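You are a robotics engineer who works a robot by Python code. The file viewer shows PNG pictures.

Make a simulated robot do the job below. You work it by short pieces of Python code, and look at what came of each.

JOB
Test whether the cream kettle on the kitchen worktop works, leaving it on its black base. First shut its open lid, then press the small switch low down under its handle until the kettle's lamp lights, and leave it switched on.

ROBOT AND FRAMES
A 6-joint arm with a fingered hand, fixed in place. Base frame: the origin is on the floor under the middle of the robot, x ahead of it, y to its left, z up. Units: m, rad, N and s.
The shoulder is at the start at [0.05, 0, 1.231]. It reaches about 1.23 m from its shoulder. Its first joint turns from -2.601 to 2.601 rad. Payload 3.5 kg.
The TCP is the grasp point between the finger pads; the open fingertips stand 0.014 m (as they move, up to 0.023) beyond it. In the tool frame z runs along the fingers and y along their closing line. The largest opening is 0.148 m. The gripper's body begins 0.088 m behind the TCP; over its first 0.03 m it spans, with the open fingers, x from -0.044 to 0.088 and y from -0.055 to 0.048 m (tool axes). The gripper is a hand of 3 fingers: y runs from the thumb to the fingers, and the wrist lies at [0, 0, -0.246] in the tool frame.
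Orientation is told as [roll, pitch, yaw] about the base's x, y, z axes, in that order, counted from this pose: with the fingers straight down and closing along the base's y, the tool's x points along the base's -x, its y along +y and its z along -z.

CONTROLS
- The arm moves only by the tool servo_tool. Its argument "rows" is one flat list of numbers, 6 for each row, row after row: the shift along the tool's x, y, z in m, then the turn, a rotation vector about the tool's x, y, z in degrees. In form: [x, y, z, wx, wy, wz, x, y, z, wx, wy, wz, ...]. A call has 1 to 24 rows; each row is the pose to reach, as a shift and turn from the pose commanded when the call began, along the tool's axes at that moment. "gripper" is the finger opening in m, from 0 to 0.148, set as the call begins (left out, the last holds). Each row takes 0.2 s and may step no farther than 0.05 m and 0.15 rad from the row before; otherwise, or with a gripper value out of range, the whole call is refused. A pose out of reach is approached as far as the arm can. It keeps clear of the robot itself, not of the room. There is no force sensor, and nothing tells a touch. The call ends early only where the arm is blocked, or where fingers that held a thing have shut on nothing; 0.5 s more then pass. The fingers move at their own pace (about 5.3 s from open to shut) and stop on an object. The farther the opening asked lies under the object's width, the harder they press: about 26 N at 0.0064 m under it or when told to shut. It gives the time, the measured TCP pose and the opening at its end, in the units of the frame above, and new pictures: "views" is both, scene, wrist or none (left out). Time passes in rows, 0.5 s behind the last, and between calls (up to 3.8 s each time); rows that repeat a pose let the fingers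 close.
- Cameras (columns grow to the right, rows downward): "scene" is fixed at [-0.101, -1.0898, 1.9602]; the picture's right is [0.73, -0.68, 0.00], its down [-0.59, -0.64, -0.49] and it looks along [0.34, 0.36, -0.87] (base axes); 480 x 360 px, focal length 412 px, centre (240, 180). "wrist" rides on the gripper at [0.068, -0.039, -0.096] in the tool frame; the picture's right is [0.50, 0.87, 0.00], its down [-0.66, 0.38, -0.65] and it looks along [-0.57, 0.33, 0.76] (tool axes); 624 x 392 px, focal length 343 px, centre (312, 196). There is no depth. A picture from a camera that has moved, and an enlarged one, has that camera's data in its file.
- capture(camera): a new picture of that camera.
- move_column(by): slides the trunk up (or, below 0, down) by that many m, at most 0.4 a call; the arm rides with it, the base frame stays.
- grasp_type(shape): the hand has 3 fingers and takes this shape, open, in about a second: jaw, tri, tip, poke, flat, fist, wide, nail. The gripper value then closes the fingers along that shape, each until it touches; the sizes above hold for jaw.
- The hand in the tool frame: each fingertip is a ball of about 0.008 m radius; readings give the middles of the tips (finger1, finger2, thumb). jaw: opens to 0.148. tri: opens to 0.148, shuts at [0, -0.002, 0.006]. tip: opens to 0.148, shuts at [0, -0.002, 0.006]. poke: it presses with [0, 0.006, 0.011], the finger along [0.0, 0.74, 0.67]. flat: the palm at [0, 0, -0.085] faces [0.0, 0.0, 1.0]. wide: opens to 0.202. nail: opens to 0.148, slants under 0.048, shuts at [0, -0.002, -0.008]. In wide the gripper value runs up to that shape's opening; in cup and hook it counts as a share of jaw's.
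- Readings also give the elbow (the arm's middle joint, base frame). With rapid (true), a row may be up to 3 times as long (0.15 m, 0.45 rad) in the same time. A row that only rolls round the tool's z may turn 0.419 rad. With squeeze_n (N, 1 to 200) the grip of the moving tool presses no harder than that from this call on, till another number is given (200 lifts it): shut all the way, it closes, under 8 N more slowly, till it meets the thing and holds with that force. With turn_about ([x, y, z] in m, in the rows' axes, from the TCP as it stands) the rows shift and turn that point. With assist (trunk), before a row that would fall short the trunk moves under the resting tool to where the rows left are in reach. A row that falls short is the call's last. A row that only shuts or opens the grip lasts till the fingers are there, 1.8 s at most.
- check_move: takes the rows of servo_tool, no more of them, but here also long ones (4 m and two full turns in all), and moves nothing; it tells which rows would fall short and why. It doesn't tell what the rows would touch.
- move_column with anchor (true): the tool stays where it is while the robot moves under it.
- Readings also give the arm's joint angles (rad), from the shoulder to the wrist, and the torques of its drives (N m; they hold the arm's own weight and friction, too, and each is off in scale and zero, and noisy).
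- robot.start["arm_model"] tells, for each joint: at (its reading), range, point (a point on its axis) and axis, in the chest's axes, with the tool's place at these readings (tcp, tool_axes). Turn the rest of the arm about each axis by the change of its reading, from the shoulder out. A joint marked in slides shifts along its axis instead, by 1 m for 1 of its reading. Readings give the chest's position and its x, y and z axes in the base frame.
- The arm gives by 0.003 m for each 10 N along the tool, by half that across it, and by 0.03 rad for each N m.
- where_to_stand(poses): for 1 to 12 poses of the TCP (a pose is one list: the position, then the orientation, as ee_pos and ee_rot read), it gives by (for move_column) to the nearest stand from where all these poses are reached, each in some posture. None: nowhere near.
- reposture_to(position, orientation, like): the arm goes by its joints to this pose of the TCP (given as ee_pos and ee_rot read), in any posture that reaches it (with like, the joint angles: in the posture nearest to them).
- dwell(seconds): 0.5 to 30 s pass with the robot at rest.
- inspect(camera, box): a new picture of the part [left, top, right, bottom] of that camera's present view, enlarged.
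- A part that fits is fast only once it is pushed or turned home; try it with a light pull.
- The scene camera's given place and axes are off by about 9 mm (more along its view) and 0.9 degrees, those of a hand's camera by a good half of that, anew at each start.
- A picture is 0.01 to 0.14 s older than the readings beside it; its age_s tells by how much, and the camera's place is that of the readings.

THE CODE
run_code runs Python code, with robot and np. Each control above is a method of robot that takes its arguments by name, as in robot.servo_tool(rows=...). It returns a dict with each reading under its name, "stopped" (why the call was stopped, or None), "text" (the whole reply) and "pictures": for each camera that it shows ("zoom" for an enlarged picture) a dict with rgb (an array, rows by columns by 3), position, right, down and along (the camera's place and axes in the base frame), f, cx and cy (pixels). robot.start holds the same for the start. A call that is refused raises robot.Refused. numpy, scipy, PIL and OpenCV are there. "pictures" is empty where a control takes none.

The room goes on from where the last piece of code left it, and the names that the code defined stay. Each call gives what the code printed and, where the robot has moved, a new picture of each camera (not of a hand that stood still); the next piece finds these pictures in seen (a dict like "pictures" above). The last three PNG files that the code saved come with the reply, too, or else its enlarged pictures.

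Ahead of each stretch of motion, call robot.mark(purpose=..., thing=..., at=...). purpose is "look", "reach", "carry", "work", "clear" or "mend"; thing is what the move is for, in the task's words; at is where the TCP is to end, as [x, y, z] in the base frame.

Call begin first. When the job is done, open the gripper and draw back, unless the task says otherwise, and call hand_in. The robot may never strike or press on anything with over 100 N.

Request:
begin()

```text
The code runs in /workdir/runs/start0.
time: 0.0
ee_pos: [0.7814, -0.3996, 0.985]
ee_rot: [0.0, 0.0, 0.001]
finger_gap: 0.1479
shape: jaw
fingertips: [[0.071, 0.041, 0.0063], [-0.0709, 0.0411, 0.0063], [0.0, -0.082, 0.0057]]
joint angles: [0.499, 0.0, 0.176, 0.218, 0.0, -1.571, -2.07]
joint torques: [0.05, -0.04, 0.27, 0.02, -0.01, -0.01, 0.0]
elbow: [0.6946, -0.349, 1.2267]
trunk travel left (down, up): [-0.746, 0.224]
chest position: [0.0008, -0.0009, 1.2318]
chest axes: [[1.0, 0.0, 0.0], [0.0, 1.0, 0.0], [0.0, 0.0, 1.0]]
at 0 s; pictures: scene, wrist
```

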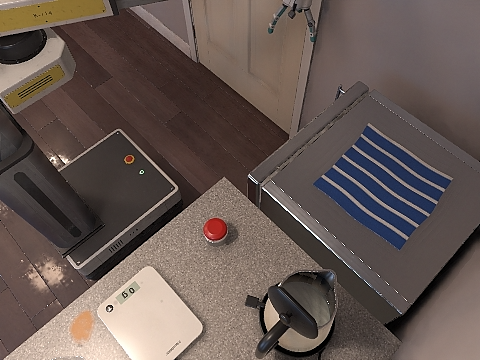

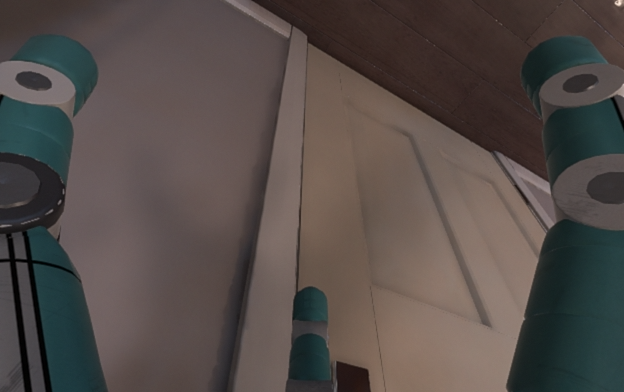

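```python
print(robot.start.keys())
for k,v in robot.start.items():
    if k not in('pictures',): print(k, v)
for c,p in robot.start['pictures'].items():
    print(c,{k:v for k,v in p.items() if k!='rgb'})
r=robot.inspect(camera='scene',box=[230,255,350,360])
print(r['text'])
print({k:v for k,v in r['pictures']['zoom'].items() if k!='rgb'}, r['pictures']['zoom']['rgb'].shape)
```

```text
dict_keys(['stopped', 'text', 'time', 'ee_pos', 'ee_rot', 'finger_gap', 'shape', 'fingertips', 'joint angles', 'joint torques', 'elbow', 'trunk travel left (down, up)', 'chest position', 'chest axes', 'pictures', 'arm_model'])
stopped None
text time: 0.0
ee_pos: [0.7814, -0.3996, 0.985]
ee_rot: [0.0, 0.0, 0.001]
finger_gap: 0.1479
shape: jaw
fingertips: [[0.071, 0.041, 0.0063], [-0.0709, 0.0411, 0.0063], [0.0, -0.082, 0.0057]]
joint angles: [0.499, 0.0, 0.176, 0.218, 0.0, -1.571, -2.07]
joint torques: [0.05, -0.04, 0.27, 0.02, -0.01, -0.01, 0.0]
elbow: [0.6946, -0.349, 1.2267]
trunk travel left (down, up): [-0.746, 0.224]
chest position: [0.0008, -0.0009, 1.2318]
chest axes: [[1.0, 0.0, 0.0], [0.0, 1.0, 0.0], [0.0, 0.0, 1.0]]
time 0.0
ee_pos [0.7814, -0.3996, 0.985]
ee_rot [0.0, 0.0, 0.001]
finger_gap 0.1479
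shape jaw
fingertips [[0.071, 0.041, 0.0063], [-0.0709, 0.0411, 0.0063], [0.0, -0.082, 0.0057]]
joint angles [0.499, 0.0, 0.176, 0.218, 0.0, -1.571, -2.07]
joint torques [0.05, -0.04, 0.27, 0.02, -0.01, -0.01, 0.0]
elbow [0.6946, -0.349, 1.2267]
trunk travel left (down, up) [-0.746, 0.224]
chest position [0.0008, -0.0009, 1.2318]
chest axes [[1.0, 0.0, 0.0], [0.0, 1.0, 0.0], [0.0, 0.0, 1.0]]
arm_model {'at': [0.50004, 0.0, 0.1761, 0.21764, 0.0, -1.5708, -2.07066], 'range': [[-2.56563, 2.56563], [0.0, 0.0], [0.0, 0.27925], [0.0, 0.27925], [-2.86234, 2.86234], [-2.00713, 2.00713], [-3.00197, 3.00197]], 'point': [[0.05, 0.0, -0.1099], [0.05, 0.0, 0.0001], [0.4853, -0.2378, 0.0001], [0.6939, -0.3517, 0.0001], [0.6939, -0.3517, 0.0001], [0.7816, -0.3996, 0.0001], [0.7816, -0.3996, -0.0649]], 'axis': [[0.0, 0.0, -1.0], [0.0, 0.0, 0.0], [0.8776, -0.4794, 0.0], [0.8776, -0.4794, 0.0], [0.8776, -0.4794, 0.0], [-0.4794, -0.8776, 0.0001], [-0.0001, -0.0001, -1.0]], 'slides': [False, False, True, True, False, False, False], 'tcp': [0.7816, -0.3996, -0.2456], 'tool_axes': [[-1.0, 0.0001, 0.0001], [0.0001, 1.0, -0.0001], [-0.0001, -0.0001, -1.0]]}
scene {'position': array([-0.101 , -1.0898,  1.9602]), 'right': array([ 0.732 , -0.6813,  0.    ]), 'down': array([-0.5928, -0.6369, -0.4928]), 'along': array([ 0.3358,  0.3608, -0.8701]), 'f': 411.7, 'cx': 240.0, 'cy': 180.0, 'age_s': 0.072}
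wrist {'position': array([ 0.714 , -0.4399,  1.0818]), 'right': array([-5.013e-01,  8.653e-01,  4.000e-04]), 'down': array([0.6555, 0.3794, 0.653 ]), 'along': array([ 0.5649,  0.3277, -0.7573]), 'f': 342.6, 'cx': 312.0, 'cy': 196.0, 'age_s': 0.025}
3.43 times; it has an f, cx and cy of its own
{'position': array([-0.101 , -1.0898,  1.9602]), 'right': array([ 0.732 , -0.6813,  0.    ]), 'down': array([-0.5928, -0.6369, -0.4928]), 'along': array([ 0.3358,  0.3608, -0.8701]), 'f': 1411.5, 'cx': 68.6, 'cy': -257.1, 'age_s': 0.072} (360, 480, 3)
at 0 s; pictures: 002_zoom.png
```

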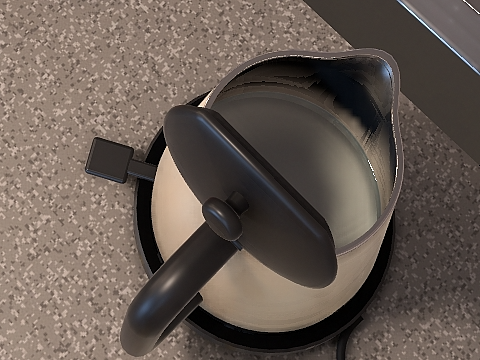

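```python
from PIL import Image
import cv2
Z={}
for n,b in dict(a=[235,280,315,340],b=[245,300,325,360],c=[270,260,350,320]).items():
    r=robot.inspect(camera='scene',box=b); Z[n]=r['pictures']['zoom']
    im=Z[n]['rgb'].astype(float)/255
    im=(np.clip(im,0,1)**0.6*255).astype(np.uint8)
    Image.fromarray(im).resize((960,720),Image.LANCZOS).save(f'z{n}.png')
    print(n,{k:Z[n][k] for k in('f','cx','cy')})
```

```text
a {'f': 2470.2, 'cx': 30.0, 'cy': -600.0}
b {'f': 2470.2, 'cx': -30.0, 'cy': -720.0}
c {'f': 2470.2, 'cx': -180.0, 'cy': -480.0}
at 0 s; pictures: za.png, zb.png, zc.png
```

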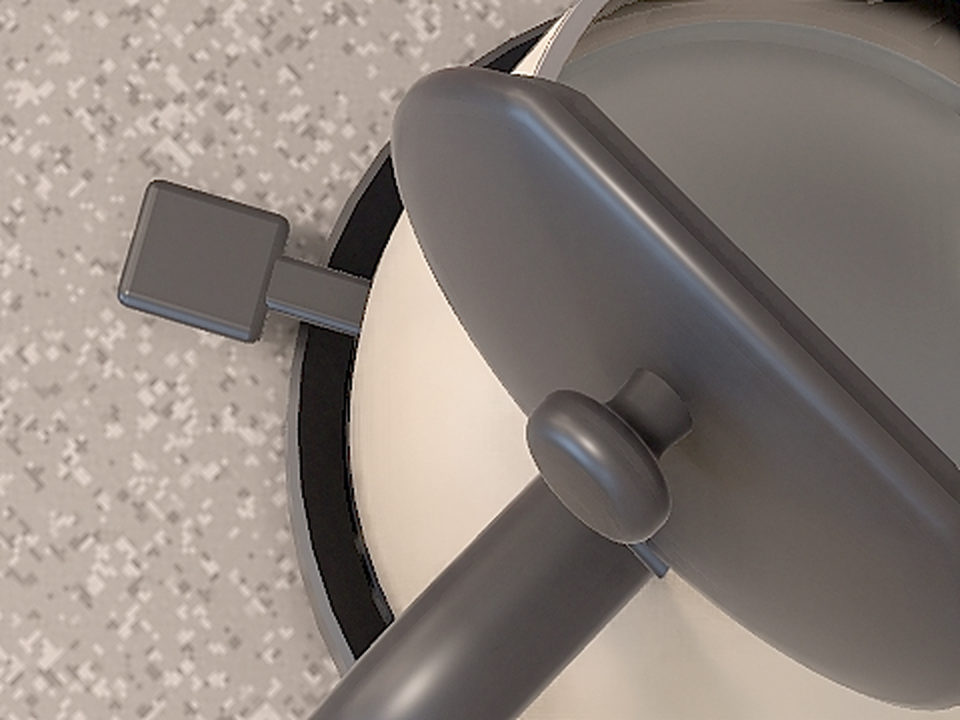

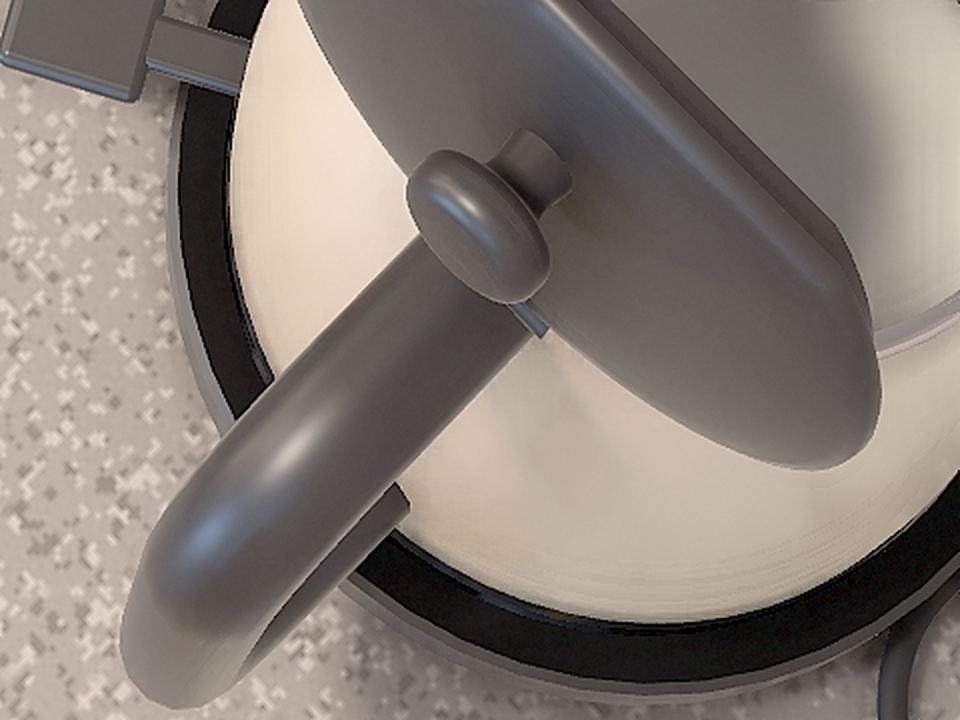

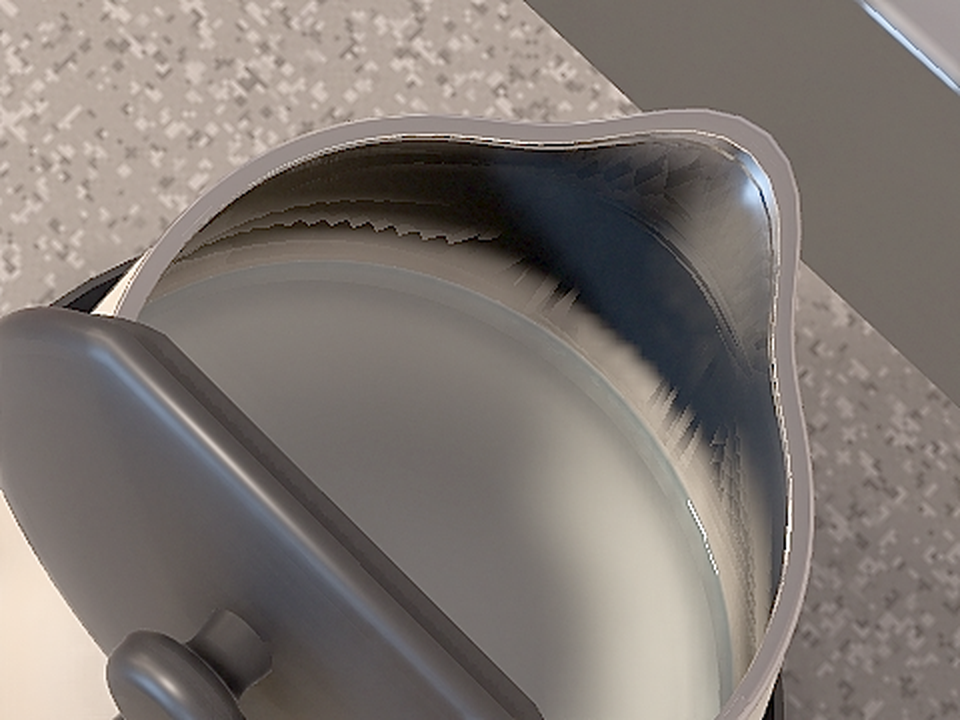

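```python
tiles=[]
for y in (0,120,240):
    row=[]
    for x in (0,160,320):
        row.append(robot.inspect(camera='scene',box=[x,y,x+160,y+120])['pictures']['zoom']['rgb'])
    tiles.append(np.hstack(row))
big0=np.vstack(tiles)
Image.fromarray(((big0/255.)**0.75*255).astype(np.uint8)).save('big0.png')
r=robot.inspect(camera='scene',box=[250,0,330,60]);Image.fromarray(r['pictures']['zoom']['rgb']).resize((960,720),Image.LANCZOS).save('hand.png')
for rows in ([0,0,-0.03,0,0,0],[0,0,-0.1,0,0,0],[0,0,-0.2,0,0,0],[0,0,-0.3,0,0,0],[0,0,0.3,0,0,0]):
    print(rows,robot.check_move(rows=rows)['text'])
```

```text
[0, 0, -0.03, 0, 0, 0] would fall short: row 1 (row 1: the arm can't take that pose from this posture; short by 0.031 m and 0.0 rad; no clear posture reaches the last pose from here; with assist the robot looks for a place from which the rows are in reach)
fingertips at the last pose, as now bent (base frame): [[0.711, -0.359, 1.009], [0.853, -0.359, 1.009], [0.782, -0.482, 1.009]]
[0, 0, -0.1, 0, 0, 0] would fall short: row 1 (row 1: the arm can't take that pose from this posture; short by 0.101 m and 0.0 rad; the last pose is in reach with the trunk moved by 0.1 m; with assist the robot looks for a place from which the rows are in reach)
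fingertips at the last pose, as now bent (base frame): [[0.711, -0.359, 1.079], [0.853, -0.359, 1.079], [0.782, -0.482, 1.079]]
[0, 0, -0.2, 0, 0, 0] would fall short: row 1 (row 1: the arm can't take that pose from this posture; short by 0.201 m and 0.0 rad; the last pose is in reach with the trunk moved by 0.2 m; with assist the robot looks for a place from which the rows are in reach)
fingertips at the last pose, as now bent (base frame): [[0.711, -0.359, 1.179], [0.853, -0.359, 1.179], [0.782, -0.482, 1.179]]
[0, 0, -0.3, 0, 0, 0] would fall short: row 1 (row 1: the arm can't take that pose from this posture; short by 0.301 m and 0.0 rad; no clear posture reaches the last pose from here; with assist the robot looks for a place from which the rows are in reach)
fingertips at the last pose, as now bent (base frame): [[0.711, -0.359, 1.279], [0.853, -0.359, 1.279], [0.782, -0.482, 1.279]]
[0, 0, 0.3, 0, 0, 0] would fall short: row 1 (row 1: the arm can't take that pose from this posture; short by 0.299 m and 0.0 rad; the last pose is in reach with the trunk moved by -0.3 m; with assist the robot looks for a place from which the rows are in reach)
fingertips at the last pose, as now bent (base frame): [[0.711, -0.359, 0.679], [0.853, -0.359, 0.679], [0.782, -0.482, 0.679]]
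at 0 s; pictures: scene, wrist, big0.png, hand.png
```

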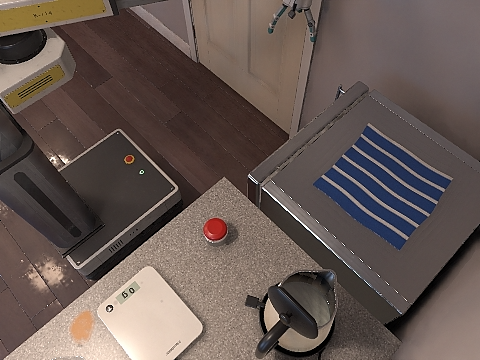

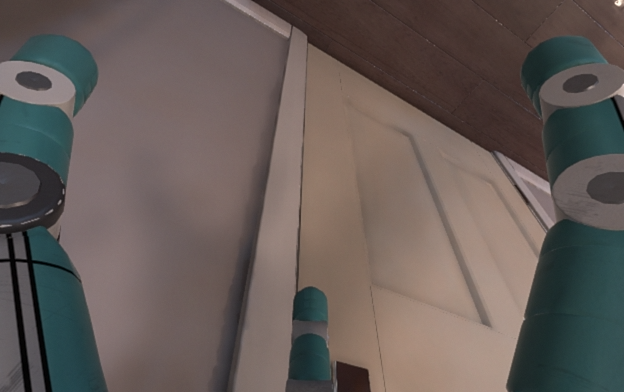

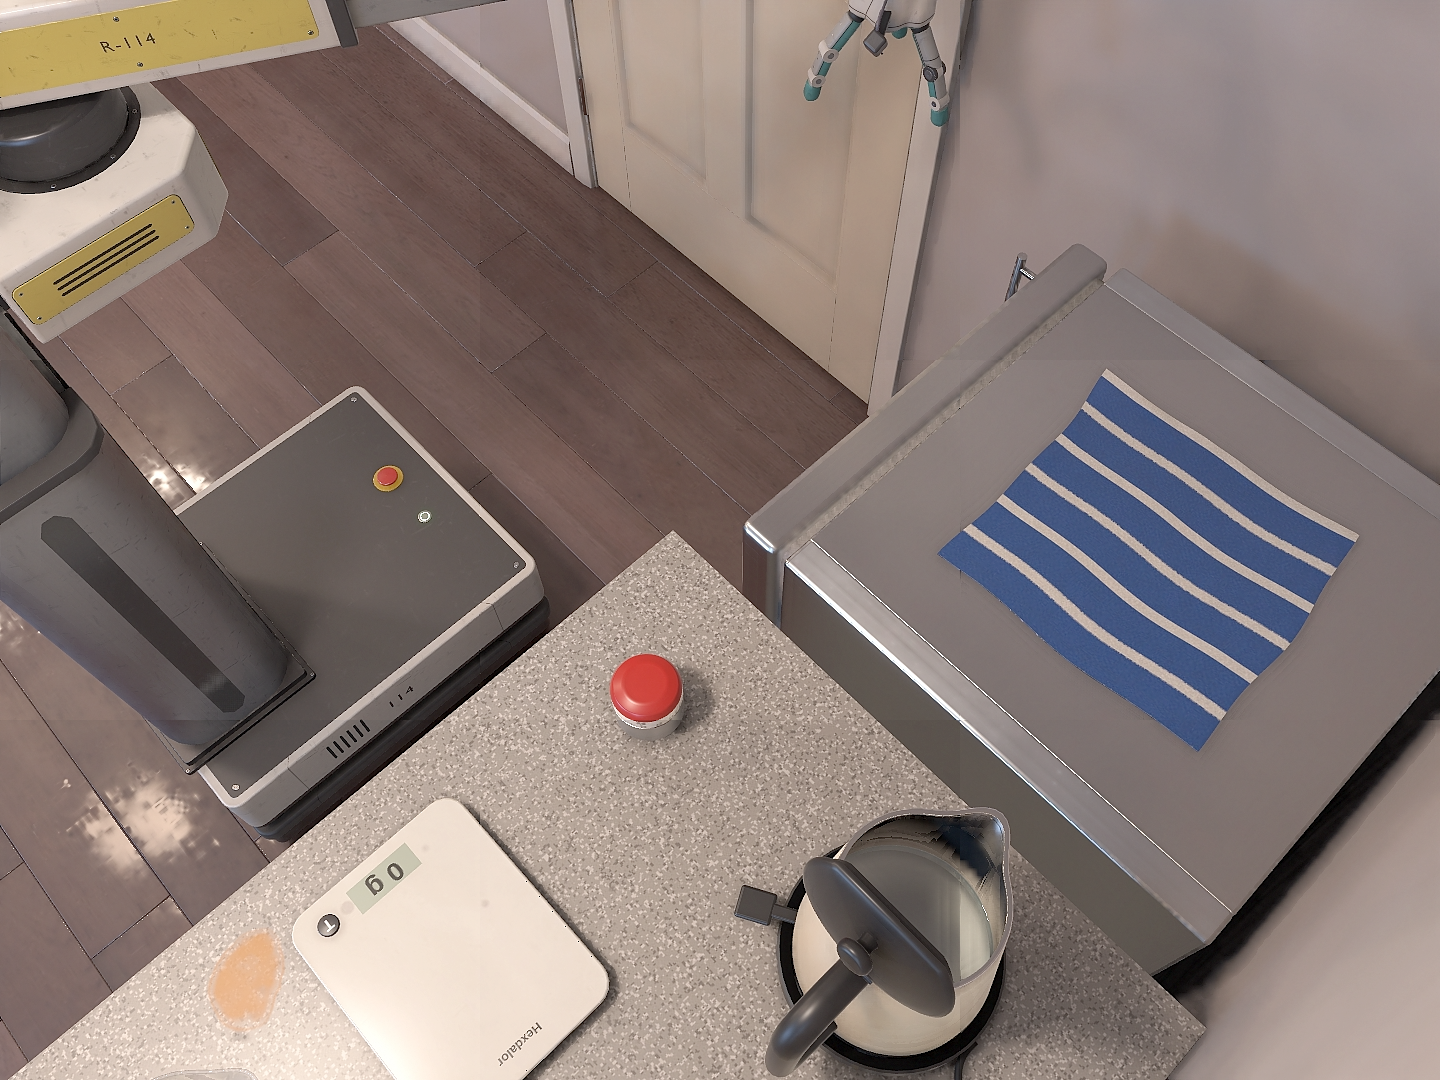

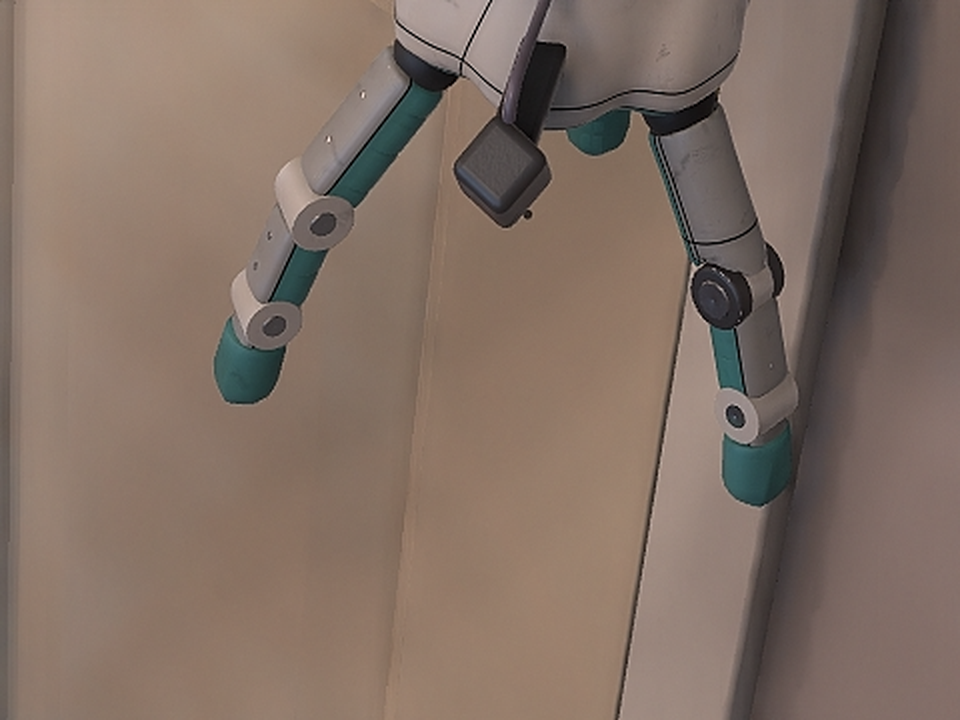

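```python
from scipy.optimize import least_squares
from scipy.spatial.transform import Rotation as Rot
def ray(p,u,v):
    d=p['along']+p['right']*(u-p['cx'])/p['f']+p['down']*(v-p['cy'])/p['f']
    return d/np.linalg.norm(d)
def onz(p,u,v,z):
    d=ray(p,u,v); return p['position']+d*(z-p['position'][2])/d[2]
def proj(p,X):
    X=np.atleast_2d(X)-p['position']; w=X@p['along']
    return np.c_[p['cx']+p['f']*(X@p['right'])/w,p['cy']+p['f']*(X@p['down'])/w]
S=robot.start['pictures']['scene']
for z in (0.85,0.9,0.95):
    print(z,onz(S,673/3,531/3,z),onz(S,1205/3,1027/3,z),onz(S,10/3,1078/3,z))
print('floor/wall',onz(S,870/3,415/3,0),onz(S,595/3,187/3,0))
def circ(P):
    P=np.array(P);A=np.c_[2*P[:,:2],np.ones(len(P))];s=np.linalg.lstsq(A,(P[:,:2]**2).sum(1),rcond=None)[0]
    r=np.sqrt(s[2]+s[0]**2+s[1]**2);return s[:2],r,np.abs(np.linalg.norm(P[:,:2]-s[:2],axis=1)-r).max()
basepts=[('a',289,420),('a',300,560),('a',340,672),('a',325,255),('a',390,140),('a',500,42),('b',340,590),('b',450,660),('b',620,697),('b',800,672),('b',950,585)]
rimpts=[('c',150,255),('c',220,180),('c',300,135),('c',390,116),('c',813,520),('c',800,610),('c',765,690),('b',900,352),('c',120,310)]
zb=0.92
cb=circ([onz(Z[n],u/2,v/2,zb) for n,u,v in basepts]);print('base',cb)
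for z in (1.05,1.08,1.1,1.12,1.14,1.16):
    print(z,circ([onz(Z[n],u/2,v/2,z) for n,u,v in rimpts]), onz(Z['c'],770/2,135/2,z), onz(Z['b'],155/2,700/2,z-0.04))
print('paddle',[onz(Z['a'],u/2,v/2,0.95) for u,v in [(152,180),(291,217),(258,338),(118,298)]])
print('jar',onz(S,647/3,686/3,0.98))
```

```text
0.85 [ 0.29908348 -0.58836778  0.85      ] [ 0.30525684 -1.25445407  0.85      ] [-0.45226002 -0.6036416   0.85      ]
0.9 [ 0.28106495 -0.61095075  0.9       ] [ 0.28696028 -1.24703856  0.9       ] [-0.43644035 -0.62553669  0.9       ]
0.95 [ 0.26304642 -0.63353371  0.95      ] [ 0.26866372 -1.23962305  0.95      ] [-0.42062068 -0.64743177  0.95      ]
floor/wall [ 1.05733853 -0.27124465  0.        ] [1.05789177 0.55464068 0.        ]
base (array([ 0.13959685, -1.03488126]), np.float64(0.0932271670394162), np.float64(0.0012631663427214307))
1.05 (array([ 0.15452026, -1.03149985]), np.float64(0.06587541268119779), np.float64(0.0005439132643678818)) [ 0.24459236 -1.03049872  1.05      ] [-0.00376996 -1.04133343  1.01      ]
1.08 (array([ 0.14609836, -1.03342141]), np.float64(0.06370417297516372), np.float64(0.0005259859979058201)) [ 0.23320171 -1.03245328  1.08      ] [-0.00683974 -1.04286363  1.04      ]
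1.1 (array([ 0.14048377, -1.03470245]), np.float64(0.062256679837810865), np.float64(0.000514034486928279)) [ 0.22560794 -1.03375631  1.1       ] [-0.00888625 -1.04388377  1.06      ]
1.12 (array([ 0.13486917, -1.0359835 ]), np.float64(0.06080918670044412), np.float64(0.0005020829759627074)) [ 0.21801417 -1.03505935  1.12      ] [-0.01093277 -1.0449039   1.08      ]
1.14 (array([ 0.12925458, -1.03726454]), np.float64(0.059361693563081165), np.float64(0.0004901314649962268)) [ 0.2104204  -1.03636239  1.14      ] [-0.01297929 -1.04592403  1.1       ]
1.16 (array([ 0.12363998, -1.03854558]), np.float64(0.05791420042572419), np.float64(0.00047817995401853997)) [ 0.20282664 -1.03766543  1.16      ] [-0.01502581 -1.04694417  1.12      ]
paddle [array([ 0.08329098, -0.91917899,  0.95      ]), array([ 0.09875409, -0.94371068,  0.95      ]), array([ 0.07724268, -0.95633779,  0.95      ]), array([ 0.06214241, -0.93157601,  0.95      ])]
jar [ 0.13388515 -0.74582527  0.98      ]
at 0 s; pictures: none, as the robot has not moved
```

```python
robot.mark(purpose='reach',thing="kettle's open lid",at=[0.04,-1.03,1.21])
r=robot.grasp_type(shape='poke');print(r['text']);last=r
r=robot.inspect(camera='scene',box=[250,0,330,60]);H0=r['pictures']['zoom'];Image.fromarray(H0['rgb']).resize((960,720),Image.LANCZOS).save('hand.png')
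```

```text
time: 1.6
ee_pos: [0.7814, -0.3996, 0.985]
ee_rot: [0.0, 0.0, 0.001]
finger_gap: 0.0
shape: poke
fingertips: [[0.0157, 0.008, -0.029], [-0.0166, 0.0096, -0.031], [0.0, 0.0013, 0.0062]]
joint angles: [0.499, 0.0, 0.176, 0.218, 0.0, -1.571, -2.07]
joint torques: [-0.08, -0.04, 0.07, 0.01, -0.05, -0.01, 0.0]
elbow: [0.6946, -0.349, 1.2267]
trunk travel left (down, up): [-0.746, 0.224]
chest position: [0.0008, -0.0009, 1.2318]
chest axes: [[1.0, 0.0, 0.0], [0.0, 1.0, 0.0], [0.0, 0.0, 1.0]]
at 2 s; pictures: scene, wrist, hand.png
```

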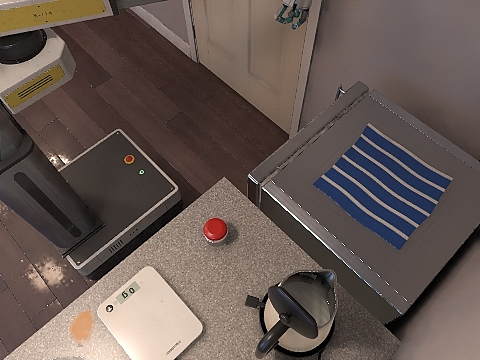

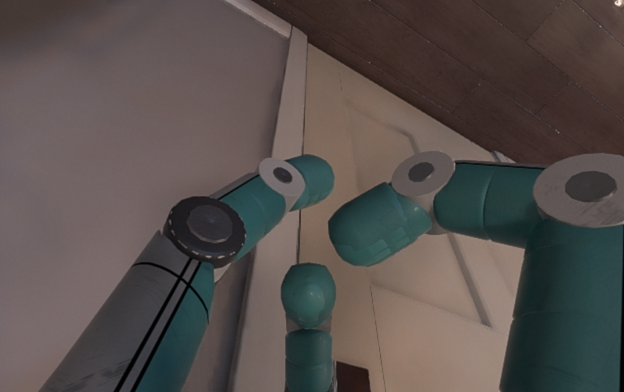

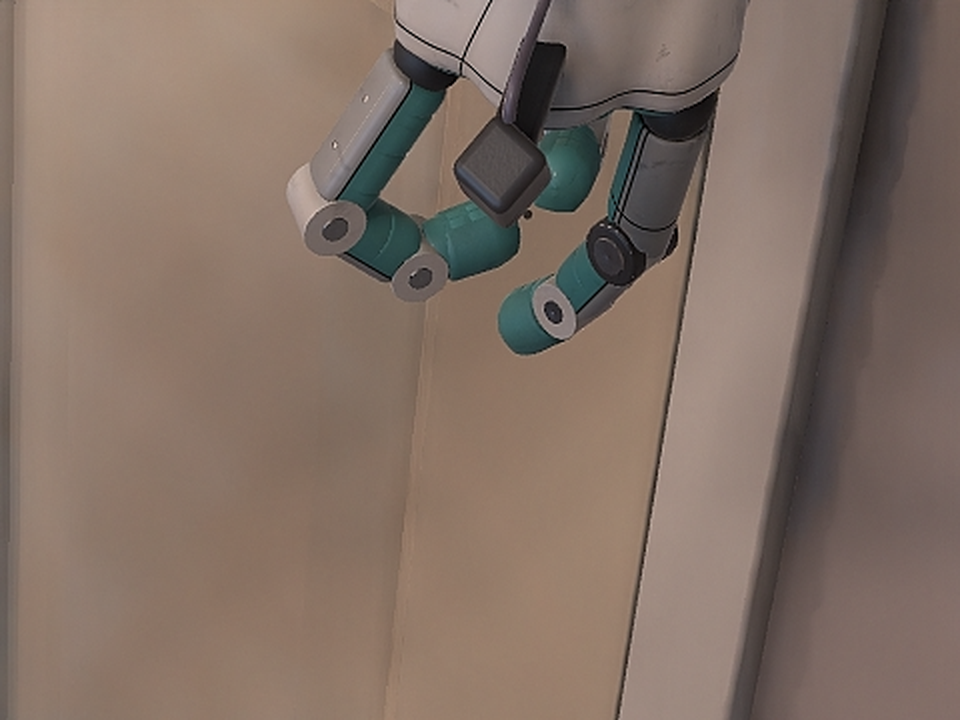

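```python
AM=robot.start['arm_model']
R0=np.diag([-1.,1,-1])
def Rof(r): return Rot.from_euler('xyz',r['ee_rot']).as_matrix()@R0
def fk(q,chest):
    p=np.array(AM['tcp']);R=np.array(AM['tool_axes']).T
    for i in range(6,-1,-1):
        d=q[i]-AM['at'][i];a=np.array(AM['axis'][i]);o=np.array(AM['point'][i])
        if not a.any(): continue
        if AM['slides'][i]: p=p+a*d
        else:
            M=Rot.from_rotvec(a/np.linalg.norm(a)*d).as_matrix();p=o+M@(p-o);R=M@R
    return p+chest,R
def ik(p,R,q0,chest):
    def q_(x): return [x[0],0,x[1]/2,x[1]/2,x[2],x[3],x[4]]
    def f(x):
        pp,RR=fk(q_(x),chest);return np.r_[pp-p,0.3*Rot.from_matrix(RR.T@R).as_rotvec()]
    s=least_squares(f,[q0[0],q0[2]+q0[3],q0[4],q0[5],q0[6]]);return np.array(q_(s.x)),np.abs(s.fun).max()
def ori(az,a,roll):
    return Rot.from_euler('z',az+90,degrees=True).as_matrix()@Rot.from_euler('x',a-90,degrees=True).as_matrix()@R0@Rot.from_euler('z',roll,degrees=True).as_matrix()
def mkrows(poses,p0,Rc):
    out=[]
    for p,R in poses: out+=list(Rc.T@(p-p0))+list(Rot.from_matrix(Rc.T@R).as_rotvec(degrees=True))
    return [float(x) for x in out]
W0=robot.start['pictures']['wrist'];Rs=Rof(robot.start);ps=np.array(robot.start['ee_pos'])
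def wcam(p,R):
    c={k:R@Rs.T@W0[k] for k in('right','down','along')};c['position']=p+R@Rs.T@(W0['position']-ps);c.update(f=W0['f'],cx=312,cy=196);return c
np.set_printoptions(precision=4,suppress=True,linewidth=150)
chest=np.array([0,0,1.231+0.145])
q=last['joint angles']
for az,a,roll,xy in [(-90,45,25,(0.02,-0.88)),(-85,45,25,(0.01,-0.88)),(-45,53,25,(0.02,-1.035)),(-45,53,0,(0.02,-1.035)),(-50,65,10,(0.14,-1.035)),(-58,65,10,(0.08,-0.938))]:
    R=ori(az,a,roll);p=np.r_[xy,chest[2]+0.246*R[2,2]]
    qq,e=ik(p,R,[1.6,0,.15,.15,0,-1,-2.7],chest);print(az,a,roll,p,qq,e)
    print(proj(wcam(p,R),[[0.05,-1.035,1.17],[0.08,-0.938,0.95],[0.225,-1.035,1.1],[0.1,-1.035,1.23]]).round().tolist())
```

```text
-90 45 25 [ 0.02   -0.88    1.2021] [ 1.6134  0.      0.1336  0.1336  0.0426 -0.7867 -2.7654] 0.00023100171703216432
[[186.0, 91.0], [446.0, 102.0], [265.0, 222.0], [117.0, 181.0]]
-85 45 25 [ 0.01   -0.88    1.2021] [ 1.6488  0.      0.1346  0.1346  0.163  -0.7993 -2.9367] 0.0002323287516337036
[[183.0, 85.0], [439.0, 104.0], [255.0, 211.0], [111.0, 171.0]]
-45 53 25 [ 0.02   -1.035   1.1795] [ 1.7145  0.      0.2502  0.2502  0.5428 -1.2024 -3.7378] 0.00027597603760232126
[[285.0, 192.0], [466.0, 177.0], [229.0, 199.0], [134.0, 282.0]]
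-45 53 0 [ 0.02   -1.035   1.1795] [ 1.7145  0.      0.2502  0.2502  0.5428 -1.2024 -4.1741] 0.00027144740025253355
[[267.0, 179.0], [390.0, 215.0], [162.0, 158.0], [62.0, 220.0]]
-50 65 10 [ 0.14  -1.035  1.153] [ 1.5465  0.      0.258   0.258   0.283  -1.2345 -3.6892] 0.00033112763171239123
[[682.0, 113.0], [523.0, 156.0], [237.0, 178.0], [335.0, 394.0]]
-58 65 10 [ 0.08  -0.938  1.153] [ 1.6003  0.      0.2053  0.2053  0.253  -1.2117 -3.6011] 0.00033079249580914016
[[141.0, -205.0], [411.0, 73.0], [105.0, 107.0], [-299.0, -48.0]]
at 2 s; pictures: none, as the robot has not moved
```

```python
TIP=np.array([0,0.0013,0.0062])
def handpts():
    P=[];Rr=[]
    def chain(pts,rs):
        for (a,b),(ra,rb) in zip(zip(pts[:-1],pts[1:]),zip(rs[:-1],rs[1:])):
            for t in np.linspace(0,1,4): P.append(np.array(a)*(1-t)+np.array(b)*t);Rr.append(ra*(1-t)+rb*t)
    for s in(1,-1):
        chain([(s*.016,.009,-.03),(s*.037,.021,-.023),(s*.056,.032,-.045),(s*.033,.019,-.088)],[.009,.011,.013,.012])
    chain([(0,-.016,-.009),(0,-.035,-.034),(0,-.037,-.088)],[.011,.013,.012])
    chain([(0,0,-.125),(0,0,-.246)],[.05,.055]); P.append(np.array([.075,-.043,-.105]));Rr.append(.02)
    return np.array(P),np.array(Rr)
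HP,HR=handpts()
def lidframe(th,hinge,u):
    up=np.array([0,0,1.]);e=u*np.cos(th)+up*np.sin(th);n=-u*np.sin(th)+up*np.cos(th);return e,np.cross(up,u),n
def lidcloud(th,hinge,u,L=0.062,Rl=0.06):
    e,s,n=lidframe(th,hinge,u);out=[]
    for rr in np.linspace(0,Rl,10):
        for ph in np.linspace(0,2*np.pi,48,endpoint=False):
            out.append(hinge+e*(L+rr*np.cos(ph))+s*rr*np.sin(ph)+n*(0.004+0.008*(1-(rr/Rl)**2)))
    return np.array(out)
from scipy.spatial import cKDTree
hinge=np.array([0.078,-1.035,1.104]);u=np.array([1.,0,0])
for th in(70,75,80,85):
    e,s,n=lidframe(np.radians(th),hinge,u)
    print(th,(2*proj(Z['a'],[hinge,hinge+e*.062+n*.012,hinge+e*.062+n*.032,hinge+e*.122])).round().tolist())
for wz in (1.34,1.376):
  for az,roll in[(-90,25),(-90,45),(-80,40),(-70,50),(-60,60),(-45,75),(-45,100)]:
    res=[]
    for th in(80,60,40,20,0):
        e,s,n=lidframe(np.radians(th),hinge,u);tip=hinge+e*.062+n*.040
        a=np.degrees(np.arcsin((wz-tip[2])/0.2522));R=ori(az,a,roll);p=tip-R@TIP
        d=(cKDTree(lidcloud(np.radians(th),hinge,u)).query(p+HP@R.T)[0]-HR).min()
        qq,_=ik(p,R,[1.6,0,.15,.15,0,-1,-2.7],np.array([0,0,wz]))
        res.append((round(a),round(d*1000),round(qq[6],2),round(qq[2],3)))
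    print(wz,az,roll,[tuple(map(float,x)) for x in res])
```

```text
70 [[621.0, 483.0], [704.0, 360.0], [626.0, 435.0], [890.0, 135.0]]
75 [[621.0, 483.0], [681.0, 383.0], [598.0, 464.0], [847.0, 176.0]]
80 [[621.0, 483.0], [657.0, 408.0], [570.0, 493.0], [802.0, 220.0]]
85 [[621.0, 483.0], [632.0, 433.0], [543.0, 522.0], [754.0, 268.0]]
1.34 -90 25 [(42.0, -8.0, -2.71, 0.204), (40.0, -10.0, -2.66, 0.202), (41.0, 9.0, -2.62, 0.204), (45.0, 26.0, -2.59, 0.21), (51.0, 24.0, -2.57, 0.221)]
1.34 -90 45 [(42.0, -7.0, -2.36, 0.204), (40.0, -1.0, -2.31, 0.202), (41.0, 18.0, -2.27, 0.203), (45.0, 19.0, -2.24, 0.21), (51.0, 20.0, -2.23, 0.221)]
1.34 -80 40 [(42.0, -9.0, -2.76, 0.206), (40.0, 1.0, -2.73, 0.203), (41.0, 18.0, -2.68, 0.204), (45.0, 24.0, -2.62, 0.21), (51.0, 20.0, -2.58, 0.221)]
1.34 -70 50 [(42.0, -8.0, -2.87, 0.211), (40.0, 9.0, -2.85, 0.208), (41.0, 25.0, -2.8, 0.209), (45.0, 23.0, -2.73, 0.214), (51.0, 19.0, -2.66, 0.224)]
1.34 -60 60 [(42.0, 0.0, -2.93, 0.219), (40.0, 17.0, -2.92, 0.216), (41.0, 29.0, -2.88, 0.216), (45.0, 23.0, -2.81, 0.221), (51.0, 19.0, -2.72, 0.229)]
1.34 -45 75 [(42.0, 11.0, -2.94, 0.237), (40.0, 27.0, -2.94, 0.233), (41.0, 31.0, -2.91, 0.233), (45.0, 24.0, -2.85, 0.236), (51.0, 19.0, -2.77, 0.242)]
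1.34 -45 100 [(42.0, 18.0, -2.51, 0.237), (40.0, 30.0, -2.5, 0.233), (41.0, 26.0, -2.47, 0.233), (45.0, 24.0, -2.41, 0.235), (51.0, 24.0, -2.33, 0.242)]
1.376 -90 25 [(54.0, -7.0, -2.71, 0.224), (52.0, -7.0, -2.67, 0.22), (53.0, 12.0, -2.64, 0.223), (58.0, 30.0, -2.61, 0.232), (67.0, 35.0, -2.6, 0.251)]
1.376 -90 45 [(54.0, -7.0, -2.36, 0.224), (52.0, 1.0, -2.32, 0.22), (53.0, 20.0, -2.29, 0.223), (58.0, 29.0, -2.26, 0.232), (67.0, 33.0, -2.25, 0.251)]
1.376 -80 40 [(54.0, -8.0, -2.7, 0.225), (52.0, 2.0, -2.67, 0.221), (53.0, 19.0, -2.63, 0.224), (58.0, 34.0, -2.59, 0.232), (67.0, 33.0, -2.55, 0.251)]
1.376 -70 50 [(54.0, -8.0, -2.76, 0.229), (52.0, 8.0, -2.74, 0.225), (53.0, 25.0, -2.7, 0.227), (58.0, 33.0, -2.64, 0.235), (67.0, 32.0, -2.58, 0.253)]
1.376 -60 60 [(54.0, -6.0, -2.8, 0.235), (52.0, 14.0, -2.79, 0.231), (53.0, 30.0, -2.75, 0.233), (58.0, 33.0, -2.69, 0.24), (67.0, 32.0, -2.61, 0.256)]
1.376 -45 75 [(54.0, 4.0, -2.83, 0.249), (52.0, 22.0, -2.83, 0.245), (53.0, 37.0, -2.79, 0.245), (58.0, 34.0, -2.73, 0.251), (67.0, 33.0, -2.64, 0.263)]
1.376 -45 100 [(54.0, 11.0, -2.4, 0.249), (52.0, 30.0, -2.39, 0.245), (53.0, 33.0, -2.35, 0.245), (58.0, 33.0, -2.29, 0.251), (67.0, 31.0, -2.2, 0.263)]
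at 2 s; pictures: none, as the robot has not moved
```

```python
wz=1.231+0.12
chest=np.array([0,0,wz])
for az,a,roll,xy in [(-85,42,50,(0.0,-0.89)),(-80,40,55,(0.0,-0.88)),(-85,40,45,(0.0,-0.88))]:
    R=ori(az,a,roll);p=np.r_[xy,wz+0.246*R[2,2]]
    qq,e=ik(p,R,[1.6,0,.15,.15,0,-1,-2.7],chest);print(az,a,roll,p,qq,e)
    print(proj(wcam(p,R),[[0.055,-1.035,1.17],[0.08,-0.938,0.95],[0.225,-1.035,1.1],[0.1,-1.035,1.23],hinge]).round().tolist())
def prof(n,ramp=3):
    v=np.minimum(np.minimum(np.arange(1,n+1),np.arange(n,0,-1))/ramp,1);return np.cumsum(v)/v.sum()
def steps(poses,p0,Rc):
    P=[(p0,Rc)]+poses
    return max(np.linalg.norm(a[0]-b[0]) for a,b in zip(P[:-1],P[1:])),max(Rot.from_matrix(a[1].T@b[1]).magnitude() for a,b in zip(P[:-1],P[1:]))
q0=np.array(last['joint angles'])
poses=[fk(q0+(qq-q0)*t,chest) for t in prof(24)]
print(steps(poses,*fk(q0,chest)));print(np.array([p for p,_ in poses]))
```

```text
-85 42 50 [ 0.     -0.89    1.1864] [ 1.6638  0.      0.1357  0.1357  0.1964 -0.7512 -2.5346] 0.00022420248115939678
[[224.0, 156.0], [498.0, 59.0], [338.0, 231.0], [191.0, 244.0], [296.0, 132.0]]
-80 40 55 [ 0.     -0.88    1.1929] [ 1.6894  0.      0.1299  0.1299  0.3315 -0.7479 -2.6204] 0.00021742298996629827
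[[228.0, 135.0], [500.0, 30.0], [342.0, 206.0], [200.0, 220.0], [297.0, 109.0]]
-85 40 45 [ 0.     -0.88    1.1929] [ 1.6666  0.      0.1279  0.1279  0.2135 -0.7182 -2.6364] 0.0002138292749942483
[[222.0, 137.0], [493.0, 70.0], [325.0, 223.0], [182.0, 220.0], [293.0, 121.0]]
(np.float64(0.046999191123867155), 0.06045337657742894)
[[ 0.7764 -0.4117  1.1054]
 [ 0.764  -0.4369  1.1056]
 [ 0.7438 -0.474   1.1062]
 [ 0.7217 -0.5103  1.1072]
 [ 0.6976 -0.5455  1.1085]
 [ 0.6715 -0.5796  1.1103]
 [ 0.6436 -0.6124  1.1124]
 [ 0.6138 -0.6439  1.1149]
 [ 0.5823 -0.6739  1.1178]
 [ 0.5489 -0.7024  1.1211]
 [ 0.514  -0.7291  1.1247]
 [ 0.4774 -0.754   1.1287]
 [ 0.4393 -0.777   1.133 ]
 [ 0.3998 -0.798   1.1376]
 [ 0.3589 -0.8168  1.1426]
 [ 0.3169 -0.8334  1.1479]
 [ 0.2738 -0.8477  1.1535]
 [ 0.2297 -0.8595  1.1595]
 [ 0.1848 -0.8689  1.1657]
 [ 0.1392 -0.8757  1.1721]
 [ 0.0931 -0.8798  1.1789]
 [ 0.0466 -0.8813  1.1859]
 [ 0.0156 -0.8807  1.1907]
 [ 0.     -0.88    1.1931]]
at 2 s; pictures: none, as the robot has not moved
```

```python
robot.mark(purpose='reach',thing="kettle's open lid",at=[0.0,-0.88,1.193])
r=robot.move_column(by=0.12);print(r['text']);last=r
p0=np.array(r['ee_pos']);Rc=Rof(r)
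wz=p0[2]-0.246*Rc[2,2];chest=np.array([0,0,wz-0.0004])
q0,_=ik(p0,Rc,r['joint angles'],chest)
poses=[fk(q0+(qq-q0)*t,chest) for t in prof(24)]
rows=mkrows(poses,p0,Rc)
c=robot.check_move(rows=rows);print(c['text'])
if 'would fall short' not in c['text']:
    r=robot.servo_tool(rows=rows,views='both');print(r['text']);last=r;cmd=poses[-1];V1=r['pictures']
```

```text
time: 3.5
ee_pos: [0.7815, -0.3995, 1.1044]
ee_rot: [0.0, 0.0, 0.001]
finger_gap: 0.0
shape: poke
fingertips: [[0.0157, 0.0099, -0.0325], [-0.0154, 0.0086, -0.032], [0.0004, -0.0005, 0.0059]]
joint angles: [0.499, 0.0, 0.176, 0.218, 0.0, -1.571, -2.07]
joint torques: [-0.08, -0.01, -0.1, -0.06, -0.02, -0.02, 0.0]
elbow: [0.6938, -0.352, 1.3512]
trunk travel left (down, up): [-0.866, 0.104]
chest position: [0.0007, -0.0006, 1.3491]
chest axes: [[1.0, 0.0, -0.0001], [0.0, 1.0, 0.0001], [0.0001, -0.0001, 1.0]]
would fall short: row 16, 17, 18 (row 16: the arm can't take that pose from this posture; short by 0.037 m and 0.035 rad; another posture of the arm reaches the last pose; with assist the robot looks for a place from which the rows are in reach)
fingertips at the last pose, as now bent (base frame): [[-0.008, -0.844, 1.2], [0.015, -0.857, 1.217], [0.0, -0.884, 1.189]]
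at 3 s; pictures: scene, wrist
```

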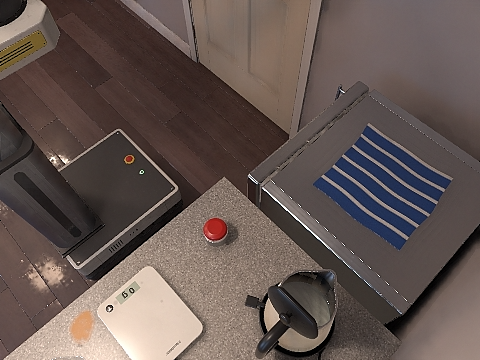

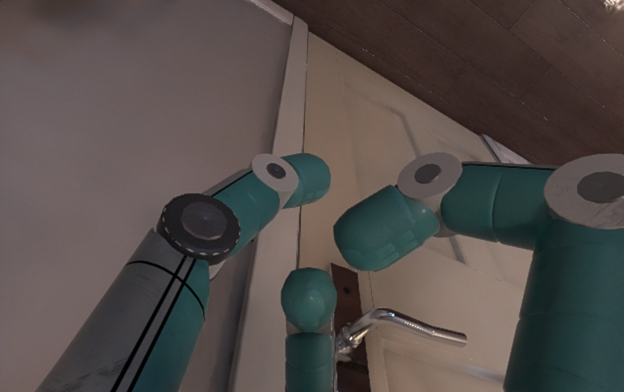

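```python
print(q0,wz,[k for k in c.keys()])
for dz in(0,0.001,-0.001,0.002,-0.002):
    ps_=[fk(q0+(qq-q0)*t,chest+[0,0,dz]) for t in prof(24)]
    print(dz,robot.check_move(rows=mkrows(ps_,p0,Rc))['text'].split('\n')[0])
for n in(12,15,16,17,20):
    print(n,robot.check_move(rows=rows[:6*n])['text'].split('\n')[0])
for k in (15,16,17,23):
    p,R=poses[k];print(k,robot.where_to_stand(poses=[list(map(float,np.r_[p,Rot.from_matrix(R@R0).as_euler('xyz')]))])['text'])
```

```text
[ 0.5     0.      0.1968  0.1968  0.0001 -1.5708 -2.0718] 1.3504 ['stopped', 'text', 'would fall short', 'fingertips at the last pose, as now bent (base frame)', 'pictures']
0 would fall short: row 16, 17, 18 (row 16: the arm can't take that pose from this posture; short by 0.037 m and 0.035 rad; another posture of the arm reaches the last pose; with assist the robot looks for a place from which the rows are in reach)
0.001 would fall short: row 14, 15, 16, 17, 18, 19, 21 (row 14: the arm can't take that pose from this posture; short by 0.032 m and 0.035 rad; another posture of the arm reaches the last pose; with assist the robot looks for a place from which the rows are in reach)
-0.001 would fall short: row 5, 6, 16 (row 5: the arm can't take that pose from this posture; short by 0.011 m and 0.017 rad; another posture of the arm reaches the last pose; with assist the robot looks for a place from which the rows are in reach)
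0.002 would fall short: row 2, 13, 14, 15, 16, 17, 18, 19, 21, 22, 23, 24 (row 2: the arm can't take that pose from this posture; short by 0.019 m and 0.017 rad; no clear posture reaches the last pose from here; with assist the robot looks for a place from which the rows are in reach)
-0.002 would fall short: row 5, 6, 7, 9 (row 5: the arm can't take that pose from this posture; short by 0.045 m and 0.052 rad; another posture of the arm reaches the last pose; with assist the robot looks for a place from which the rows are in reach)
12 every row is in reach
15 every row is in reach
16 would fall short: row 16 (row 16: the arm can't take that pose from this posture; short by 0.037 m and 0.035 rad; another posture of the arm reaches the last pose; with assist the robot looks for a place from which the rows are in reach)
17 would fall short: row 16, 17 (row 16: the arm can't take that pose from this posture; short by 0.037 m and 0.035 rad; another posture of the arm reaches the last pose; with assist the robot looks for a place from which the rows are in reach)
20 would fall short: row 16, 17, 18 (row 16: the arm can't take that pose from this posture; short by 0.037 m and 0.035 rad; another posture of the arm reaches the last pose; with assist the robot looks for a place from which the rows are in reach)
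15 by: 0.0
16 by: 0.0
17 by: 0.0
23 by: 0.0
at 3 s; pictures: scene, wrist
```

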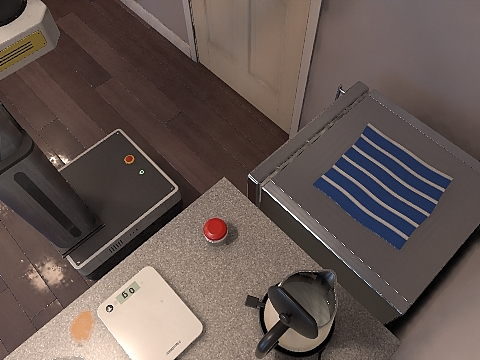

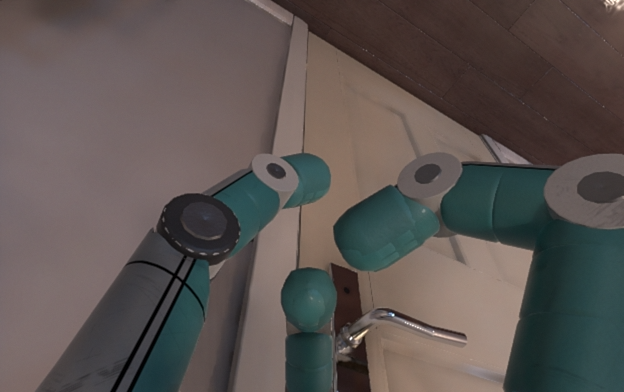

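```python
LW=0.2457
def fk(q,chest):
    Rz=Rot.from_euler('z',-q[0]).as_matrix()
    R=Rz@Rot.from_euler('x',q[4]).as_matrix()@Rot.from_euler('y',-(q[5]+np.pi/2)).as_matrix()@Rot.from_euler('z',-(q[6]+np.pi/2)).as_matrix()@R0
    w=np.array([0.05,0,0])+Rz@np.array([0.8336-0.39374+q[2]+q[3],0,0])+chest
    return w+LW*R[:,2],R
print(fk(AM['at'],np.zeros(3)))
chest=np.array([0,0,1.3502])
q0=np.array(AM['at']);p0,Rc=fk(q0,chest)
for dz in(0,0.0005,-0.0005,0.001,-0.001):
    ps_=[fk(q0+(qq-q0)*t,chest+[0,0,dz]) for t in prof(24)]
    print(dz,robot.check_move(rows=mkrows(ps_,p0,Rc))['text'].split('\n')[0][:120])
```

```text
(array([ 0.7815, -0.3997, -0.2457]), array([[-1.    ,  0.0002, -0.    ],
       [ 0.0002,  1.    ,  0.    ],
       [ 0.    ,  0.    , -1.    ]]))
0 would fall short: row 16, 17, 18 (row 16: the arm can't take that pose from this posture; short by 0.036 m and 0.035 rad
0.0005 would fall short: row 14, 16, 17, 18, 19, 21 (row 14: the arm can't take that pose from this posture; short by 0.011 m a
-0.0005 would fall short: row 16 (row 16: the arm can't take that pose from this posture; short by 0.024 m and 0.017 rad; anothe
0.001 would fall short: row 14, 15, 16, 17, 18, 19, 21 (row 14: the arm can't take that pose from this posture; short by 0.032
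-0.001 would fall short: row 5, 6, 16 (row 5: the arm can't take that pose from this posture; short by 0.011 m and 0.017 rad; a
at 3 s; pictures: scene, wrist
```

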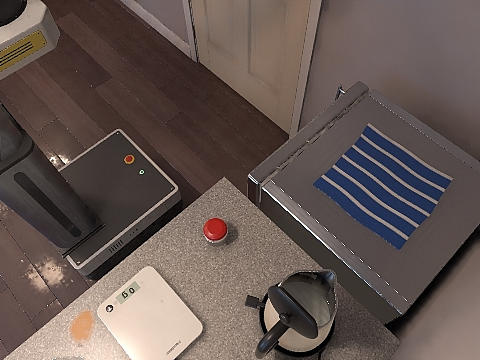

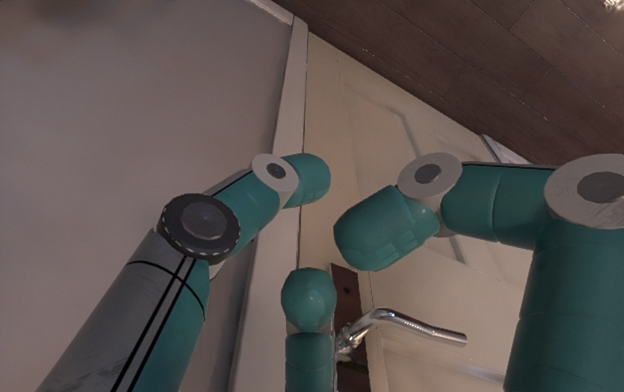

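```python
def ok(ps_,p0,Rc):
    t=robot.check_move(rows=mkrows(ps_,p0,Rc))['text'].split('\n')[0];return 'every row' in t,t
T=prof(24)
for sl in(-0.001,-0.0015,-0.002,-0.003):
    print(sl,ok([fk(q0+(qq-q0)*t,chest+[0,0,sl*t]) for t in T],p0,Rc)[1][:90])
for n in(1,5,10,15):
    base=[fk(q0+(qq-q0)*t,chest) for t in T[:n]]
    print(n,[dz for dz in np.arange(-4,4.1,0.5).tolist() if ok(base[:-1]+[(base[-1][0]+[0,0,dz/1000],base[-1][1])],p0,Rc)[0]])
```

```text
-0.001 would fall short: row 16 (row 16: the arm can't take that pose from this posture; short by
-0.0015 would fall short: row 16 (row 16: the arm can't take that pose from this posture; short by
-0.002 every row is in reach
-0.003 every row is in reach
1 [-2.5, -2.0, -1.5, -1.0, -0.5, 0.0, 0.5, 1.0, 1.5, 2.0]
5 [-0.5, 0.0, 0.5, 1.0, 1.5, 2.0, 2.5, 3.0, 3.5, 4.0]
10 [-2.0, -1.5, -1.0, -0.5, 0.0, 0.5, 1.0, 1.5, 2.0, 2.5, 3.0]
15 [-4.0, -3.5, -3.0, -2.5, -2.0, -1.5, -1.0, -0.5, 0.0, 0.5]
at 3 s; pictures: scene, wrist
```

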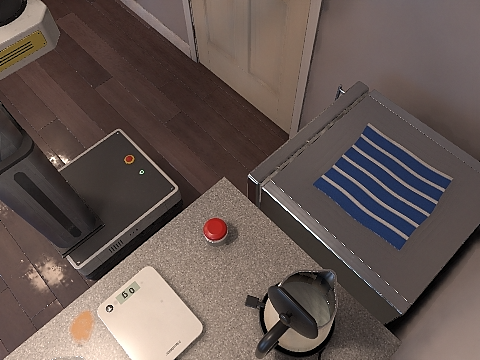

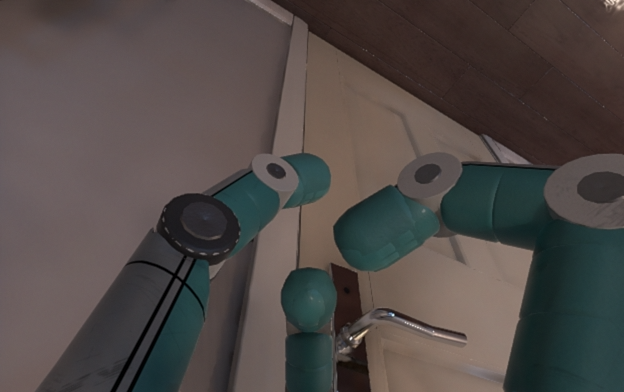

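```python
poses=[fk(q0+(qq-q0)*t,chest+[0,0,-0.002*t]) for t in T]
print(steps(poses,p0,Rc))
robot.mark(purpose='reach',thing="kettle's open lid",at=poses[-1][0].tolist())
r=robot.servo_tool(rows=mkrows(poses,p0,Rc),views='both');print(r['text']);last=r;cmd=poses[-1];V1=r['pictures']
print(cmd[0],Rot.from_matrix(cmd[1]@R0).as_euler('xyz'))
def save(p,name,s=2,g=0.7):
    im=((p['rgb']/255.)**g*255).astype(np.uint8);Image.fromarray(im).resize((im.shape[1]*s,im.shape[0]*s),Image.LANCZOS).save(name)
W1=robot.capture(camera='wrist')['pictures']['wrist'];save(W1,'w1.png')
S1=robot.inspect(camera='scene',box=[150,200,363,360])['pictures']['zoom'];save(S1,'s1.png')
```

```text
(np.float64(0.046943972504498103), 0.06042611634308112)
time: 6.3
ee_pos: [0.4968, -0.7404, 1.1262]
ee_rot: [-0.21, -0.36, -0.269]
finger_gap: 0.0
shape: poke
fingertips: [[0.0157, 0.0099, -0.0325], [-0.0154, 0.0086, -0.032], [0.0004, -0.0005, 0.0059]]
joint angles: [1.056, 0.0, 0.145, 0.183, 0.103, -1.169, -2.339]
joint torques: [-0.15, 0.01, -0.41, -0.36, -0.01, 0.4, 0.04]
elbow: [0.3779, -0.5823, 1.3514]
out of reach, approached as far as the arm can: row 12 (row 12: the arm can't take that pose from this posture; short by 0.022 m and 0.035 rad)
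joints allow a turn about the tool's z of: [5.236, -0.524]
trunk travel left (down, up): [-0.866, 0.104]
chest position: [-0.0007, -0.0002, 1.3514]
chest axes: [[1.0, 0.0, -0.0002], [0.0, 1.0, 0.0], [0.0002, 0.0, 1.0]]
[-0.0001 -0.88    1.1902] [-0.6998 -0.5723 -0.4843]
at 6 s; pictures: scene, wrist, w1.png, s1.png
```

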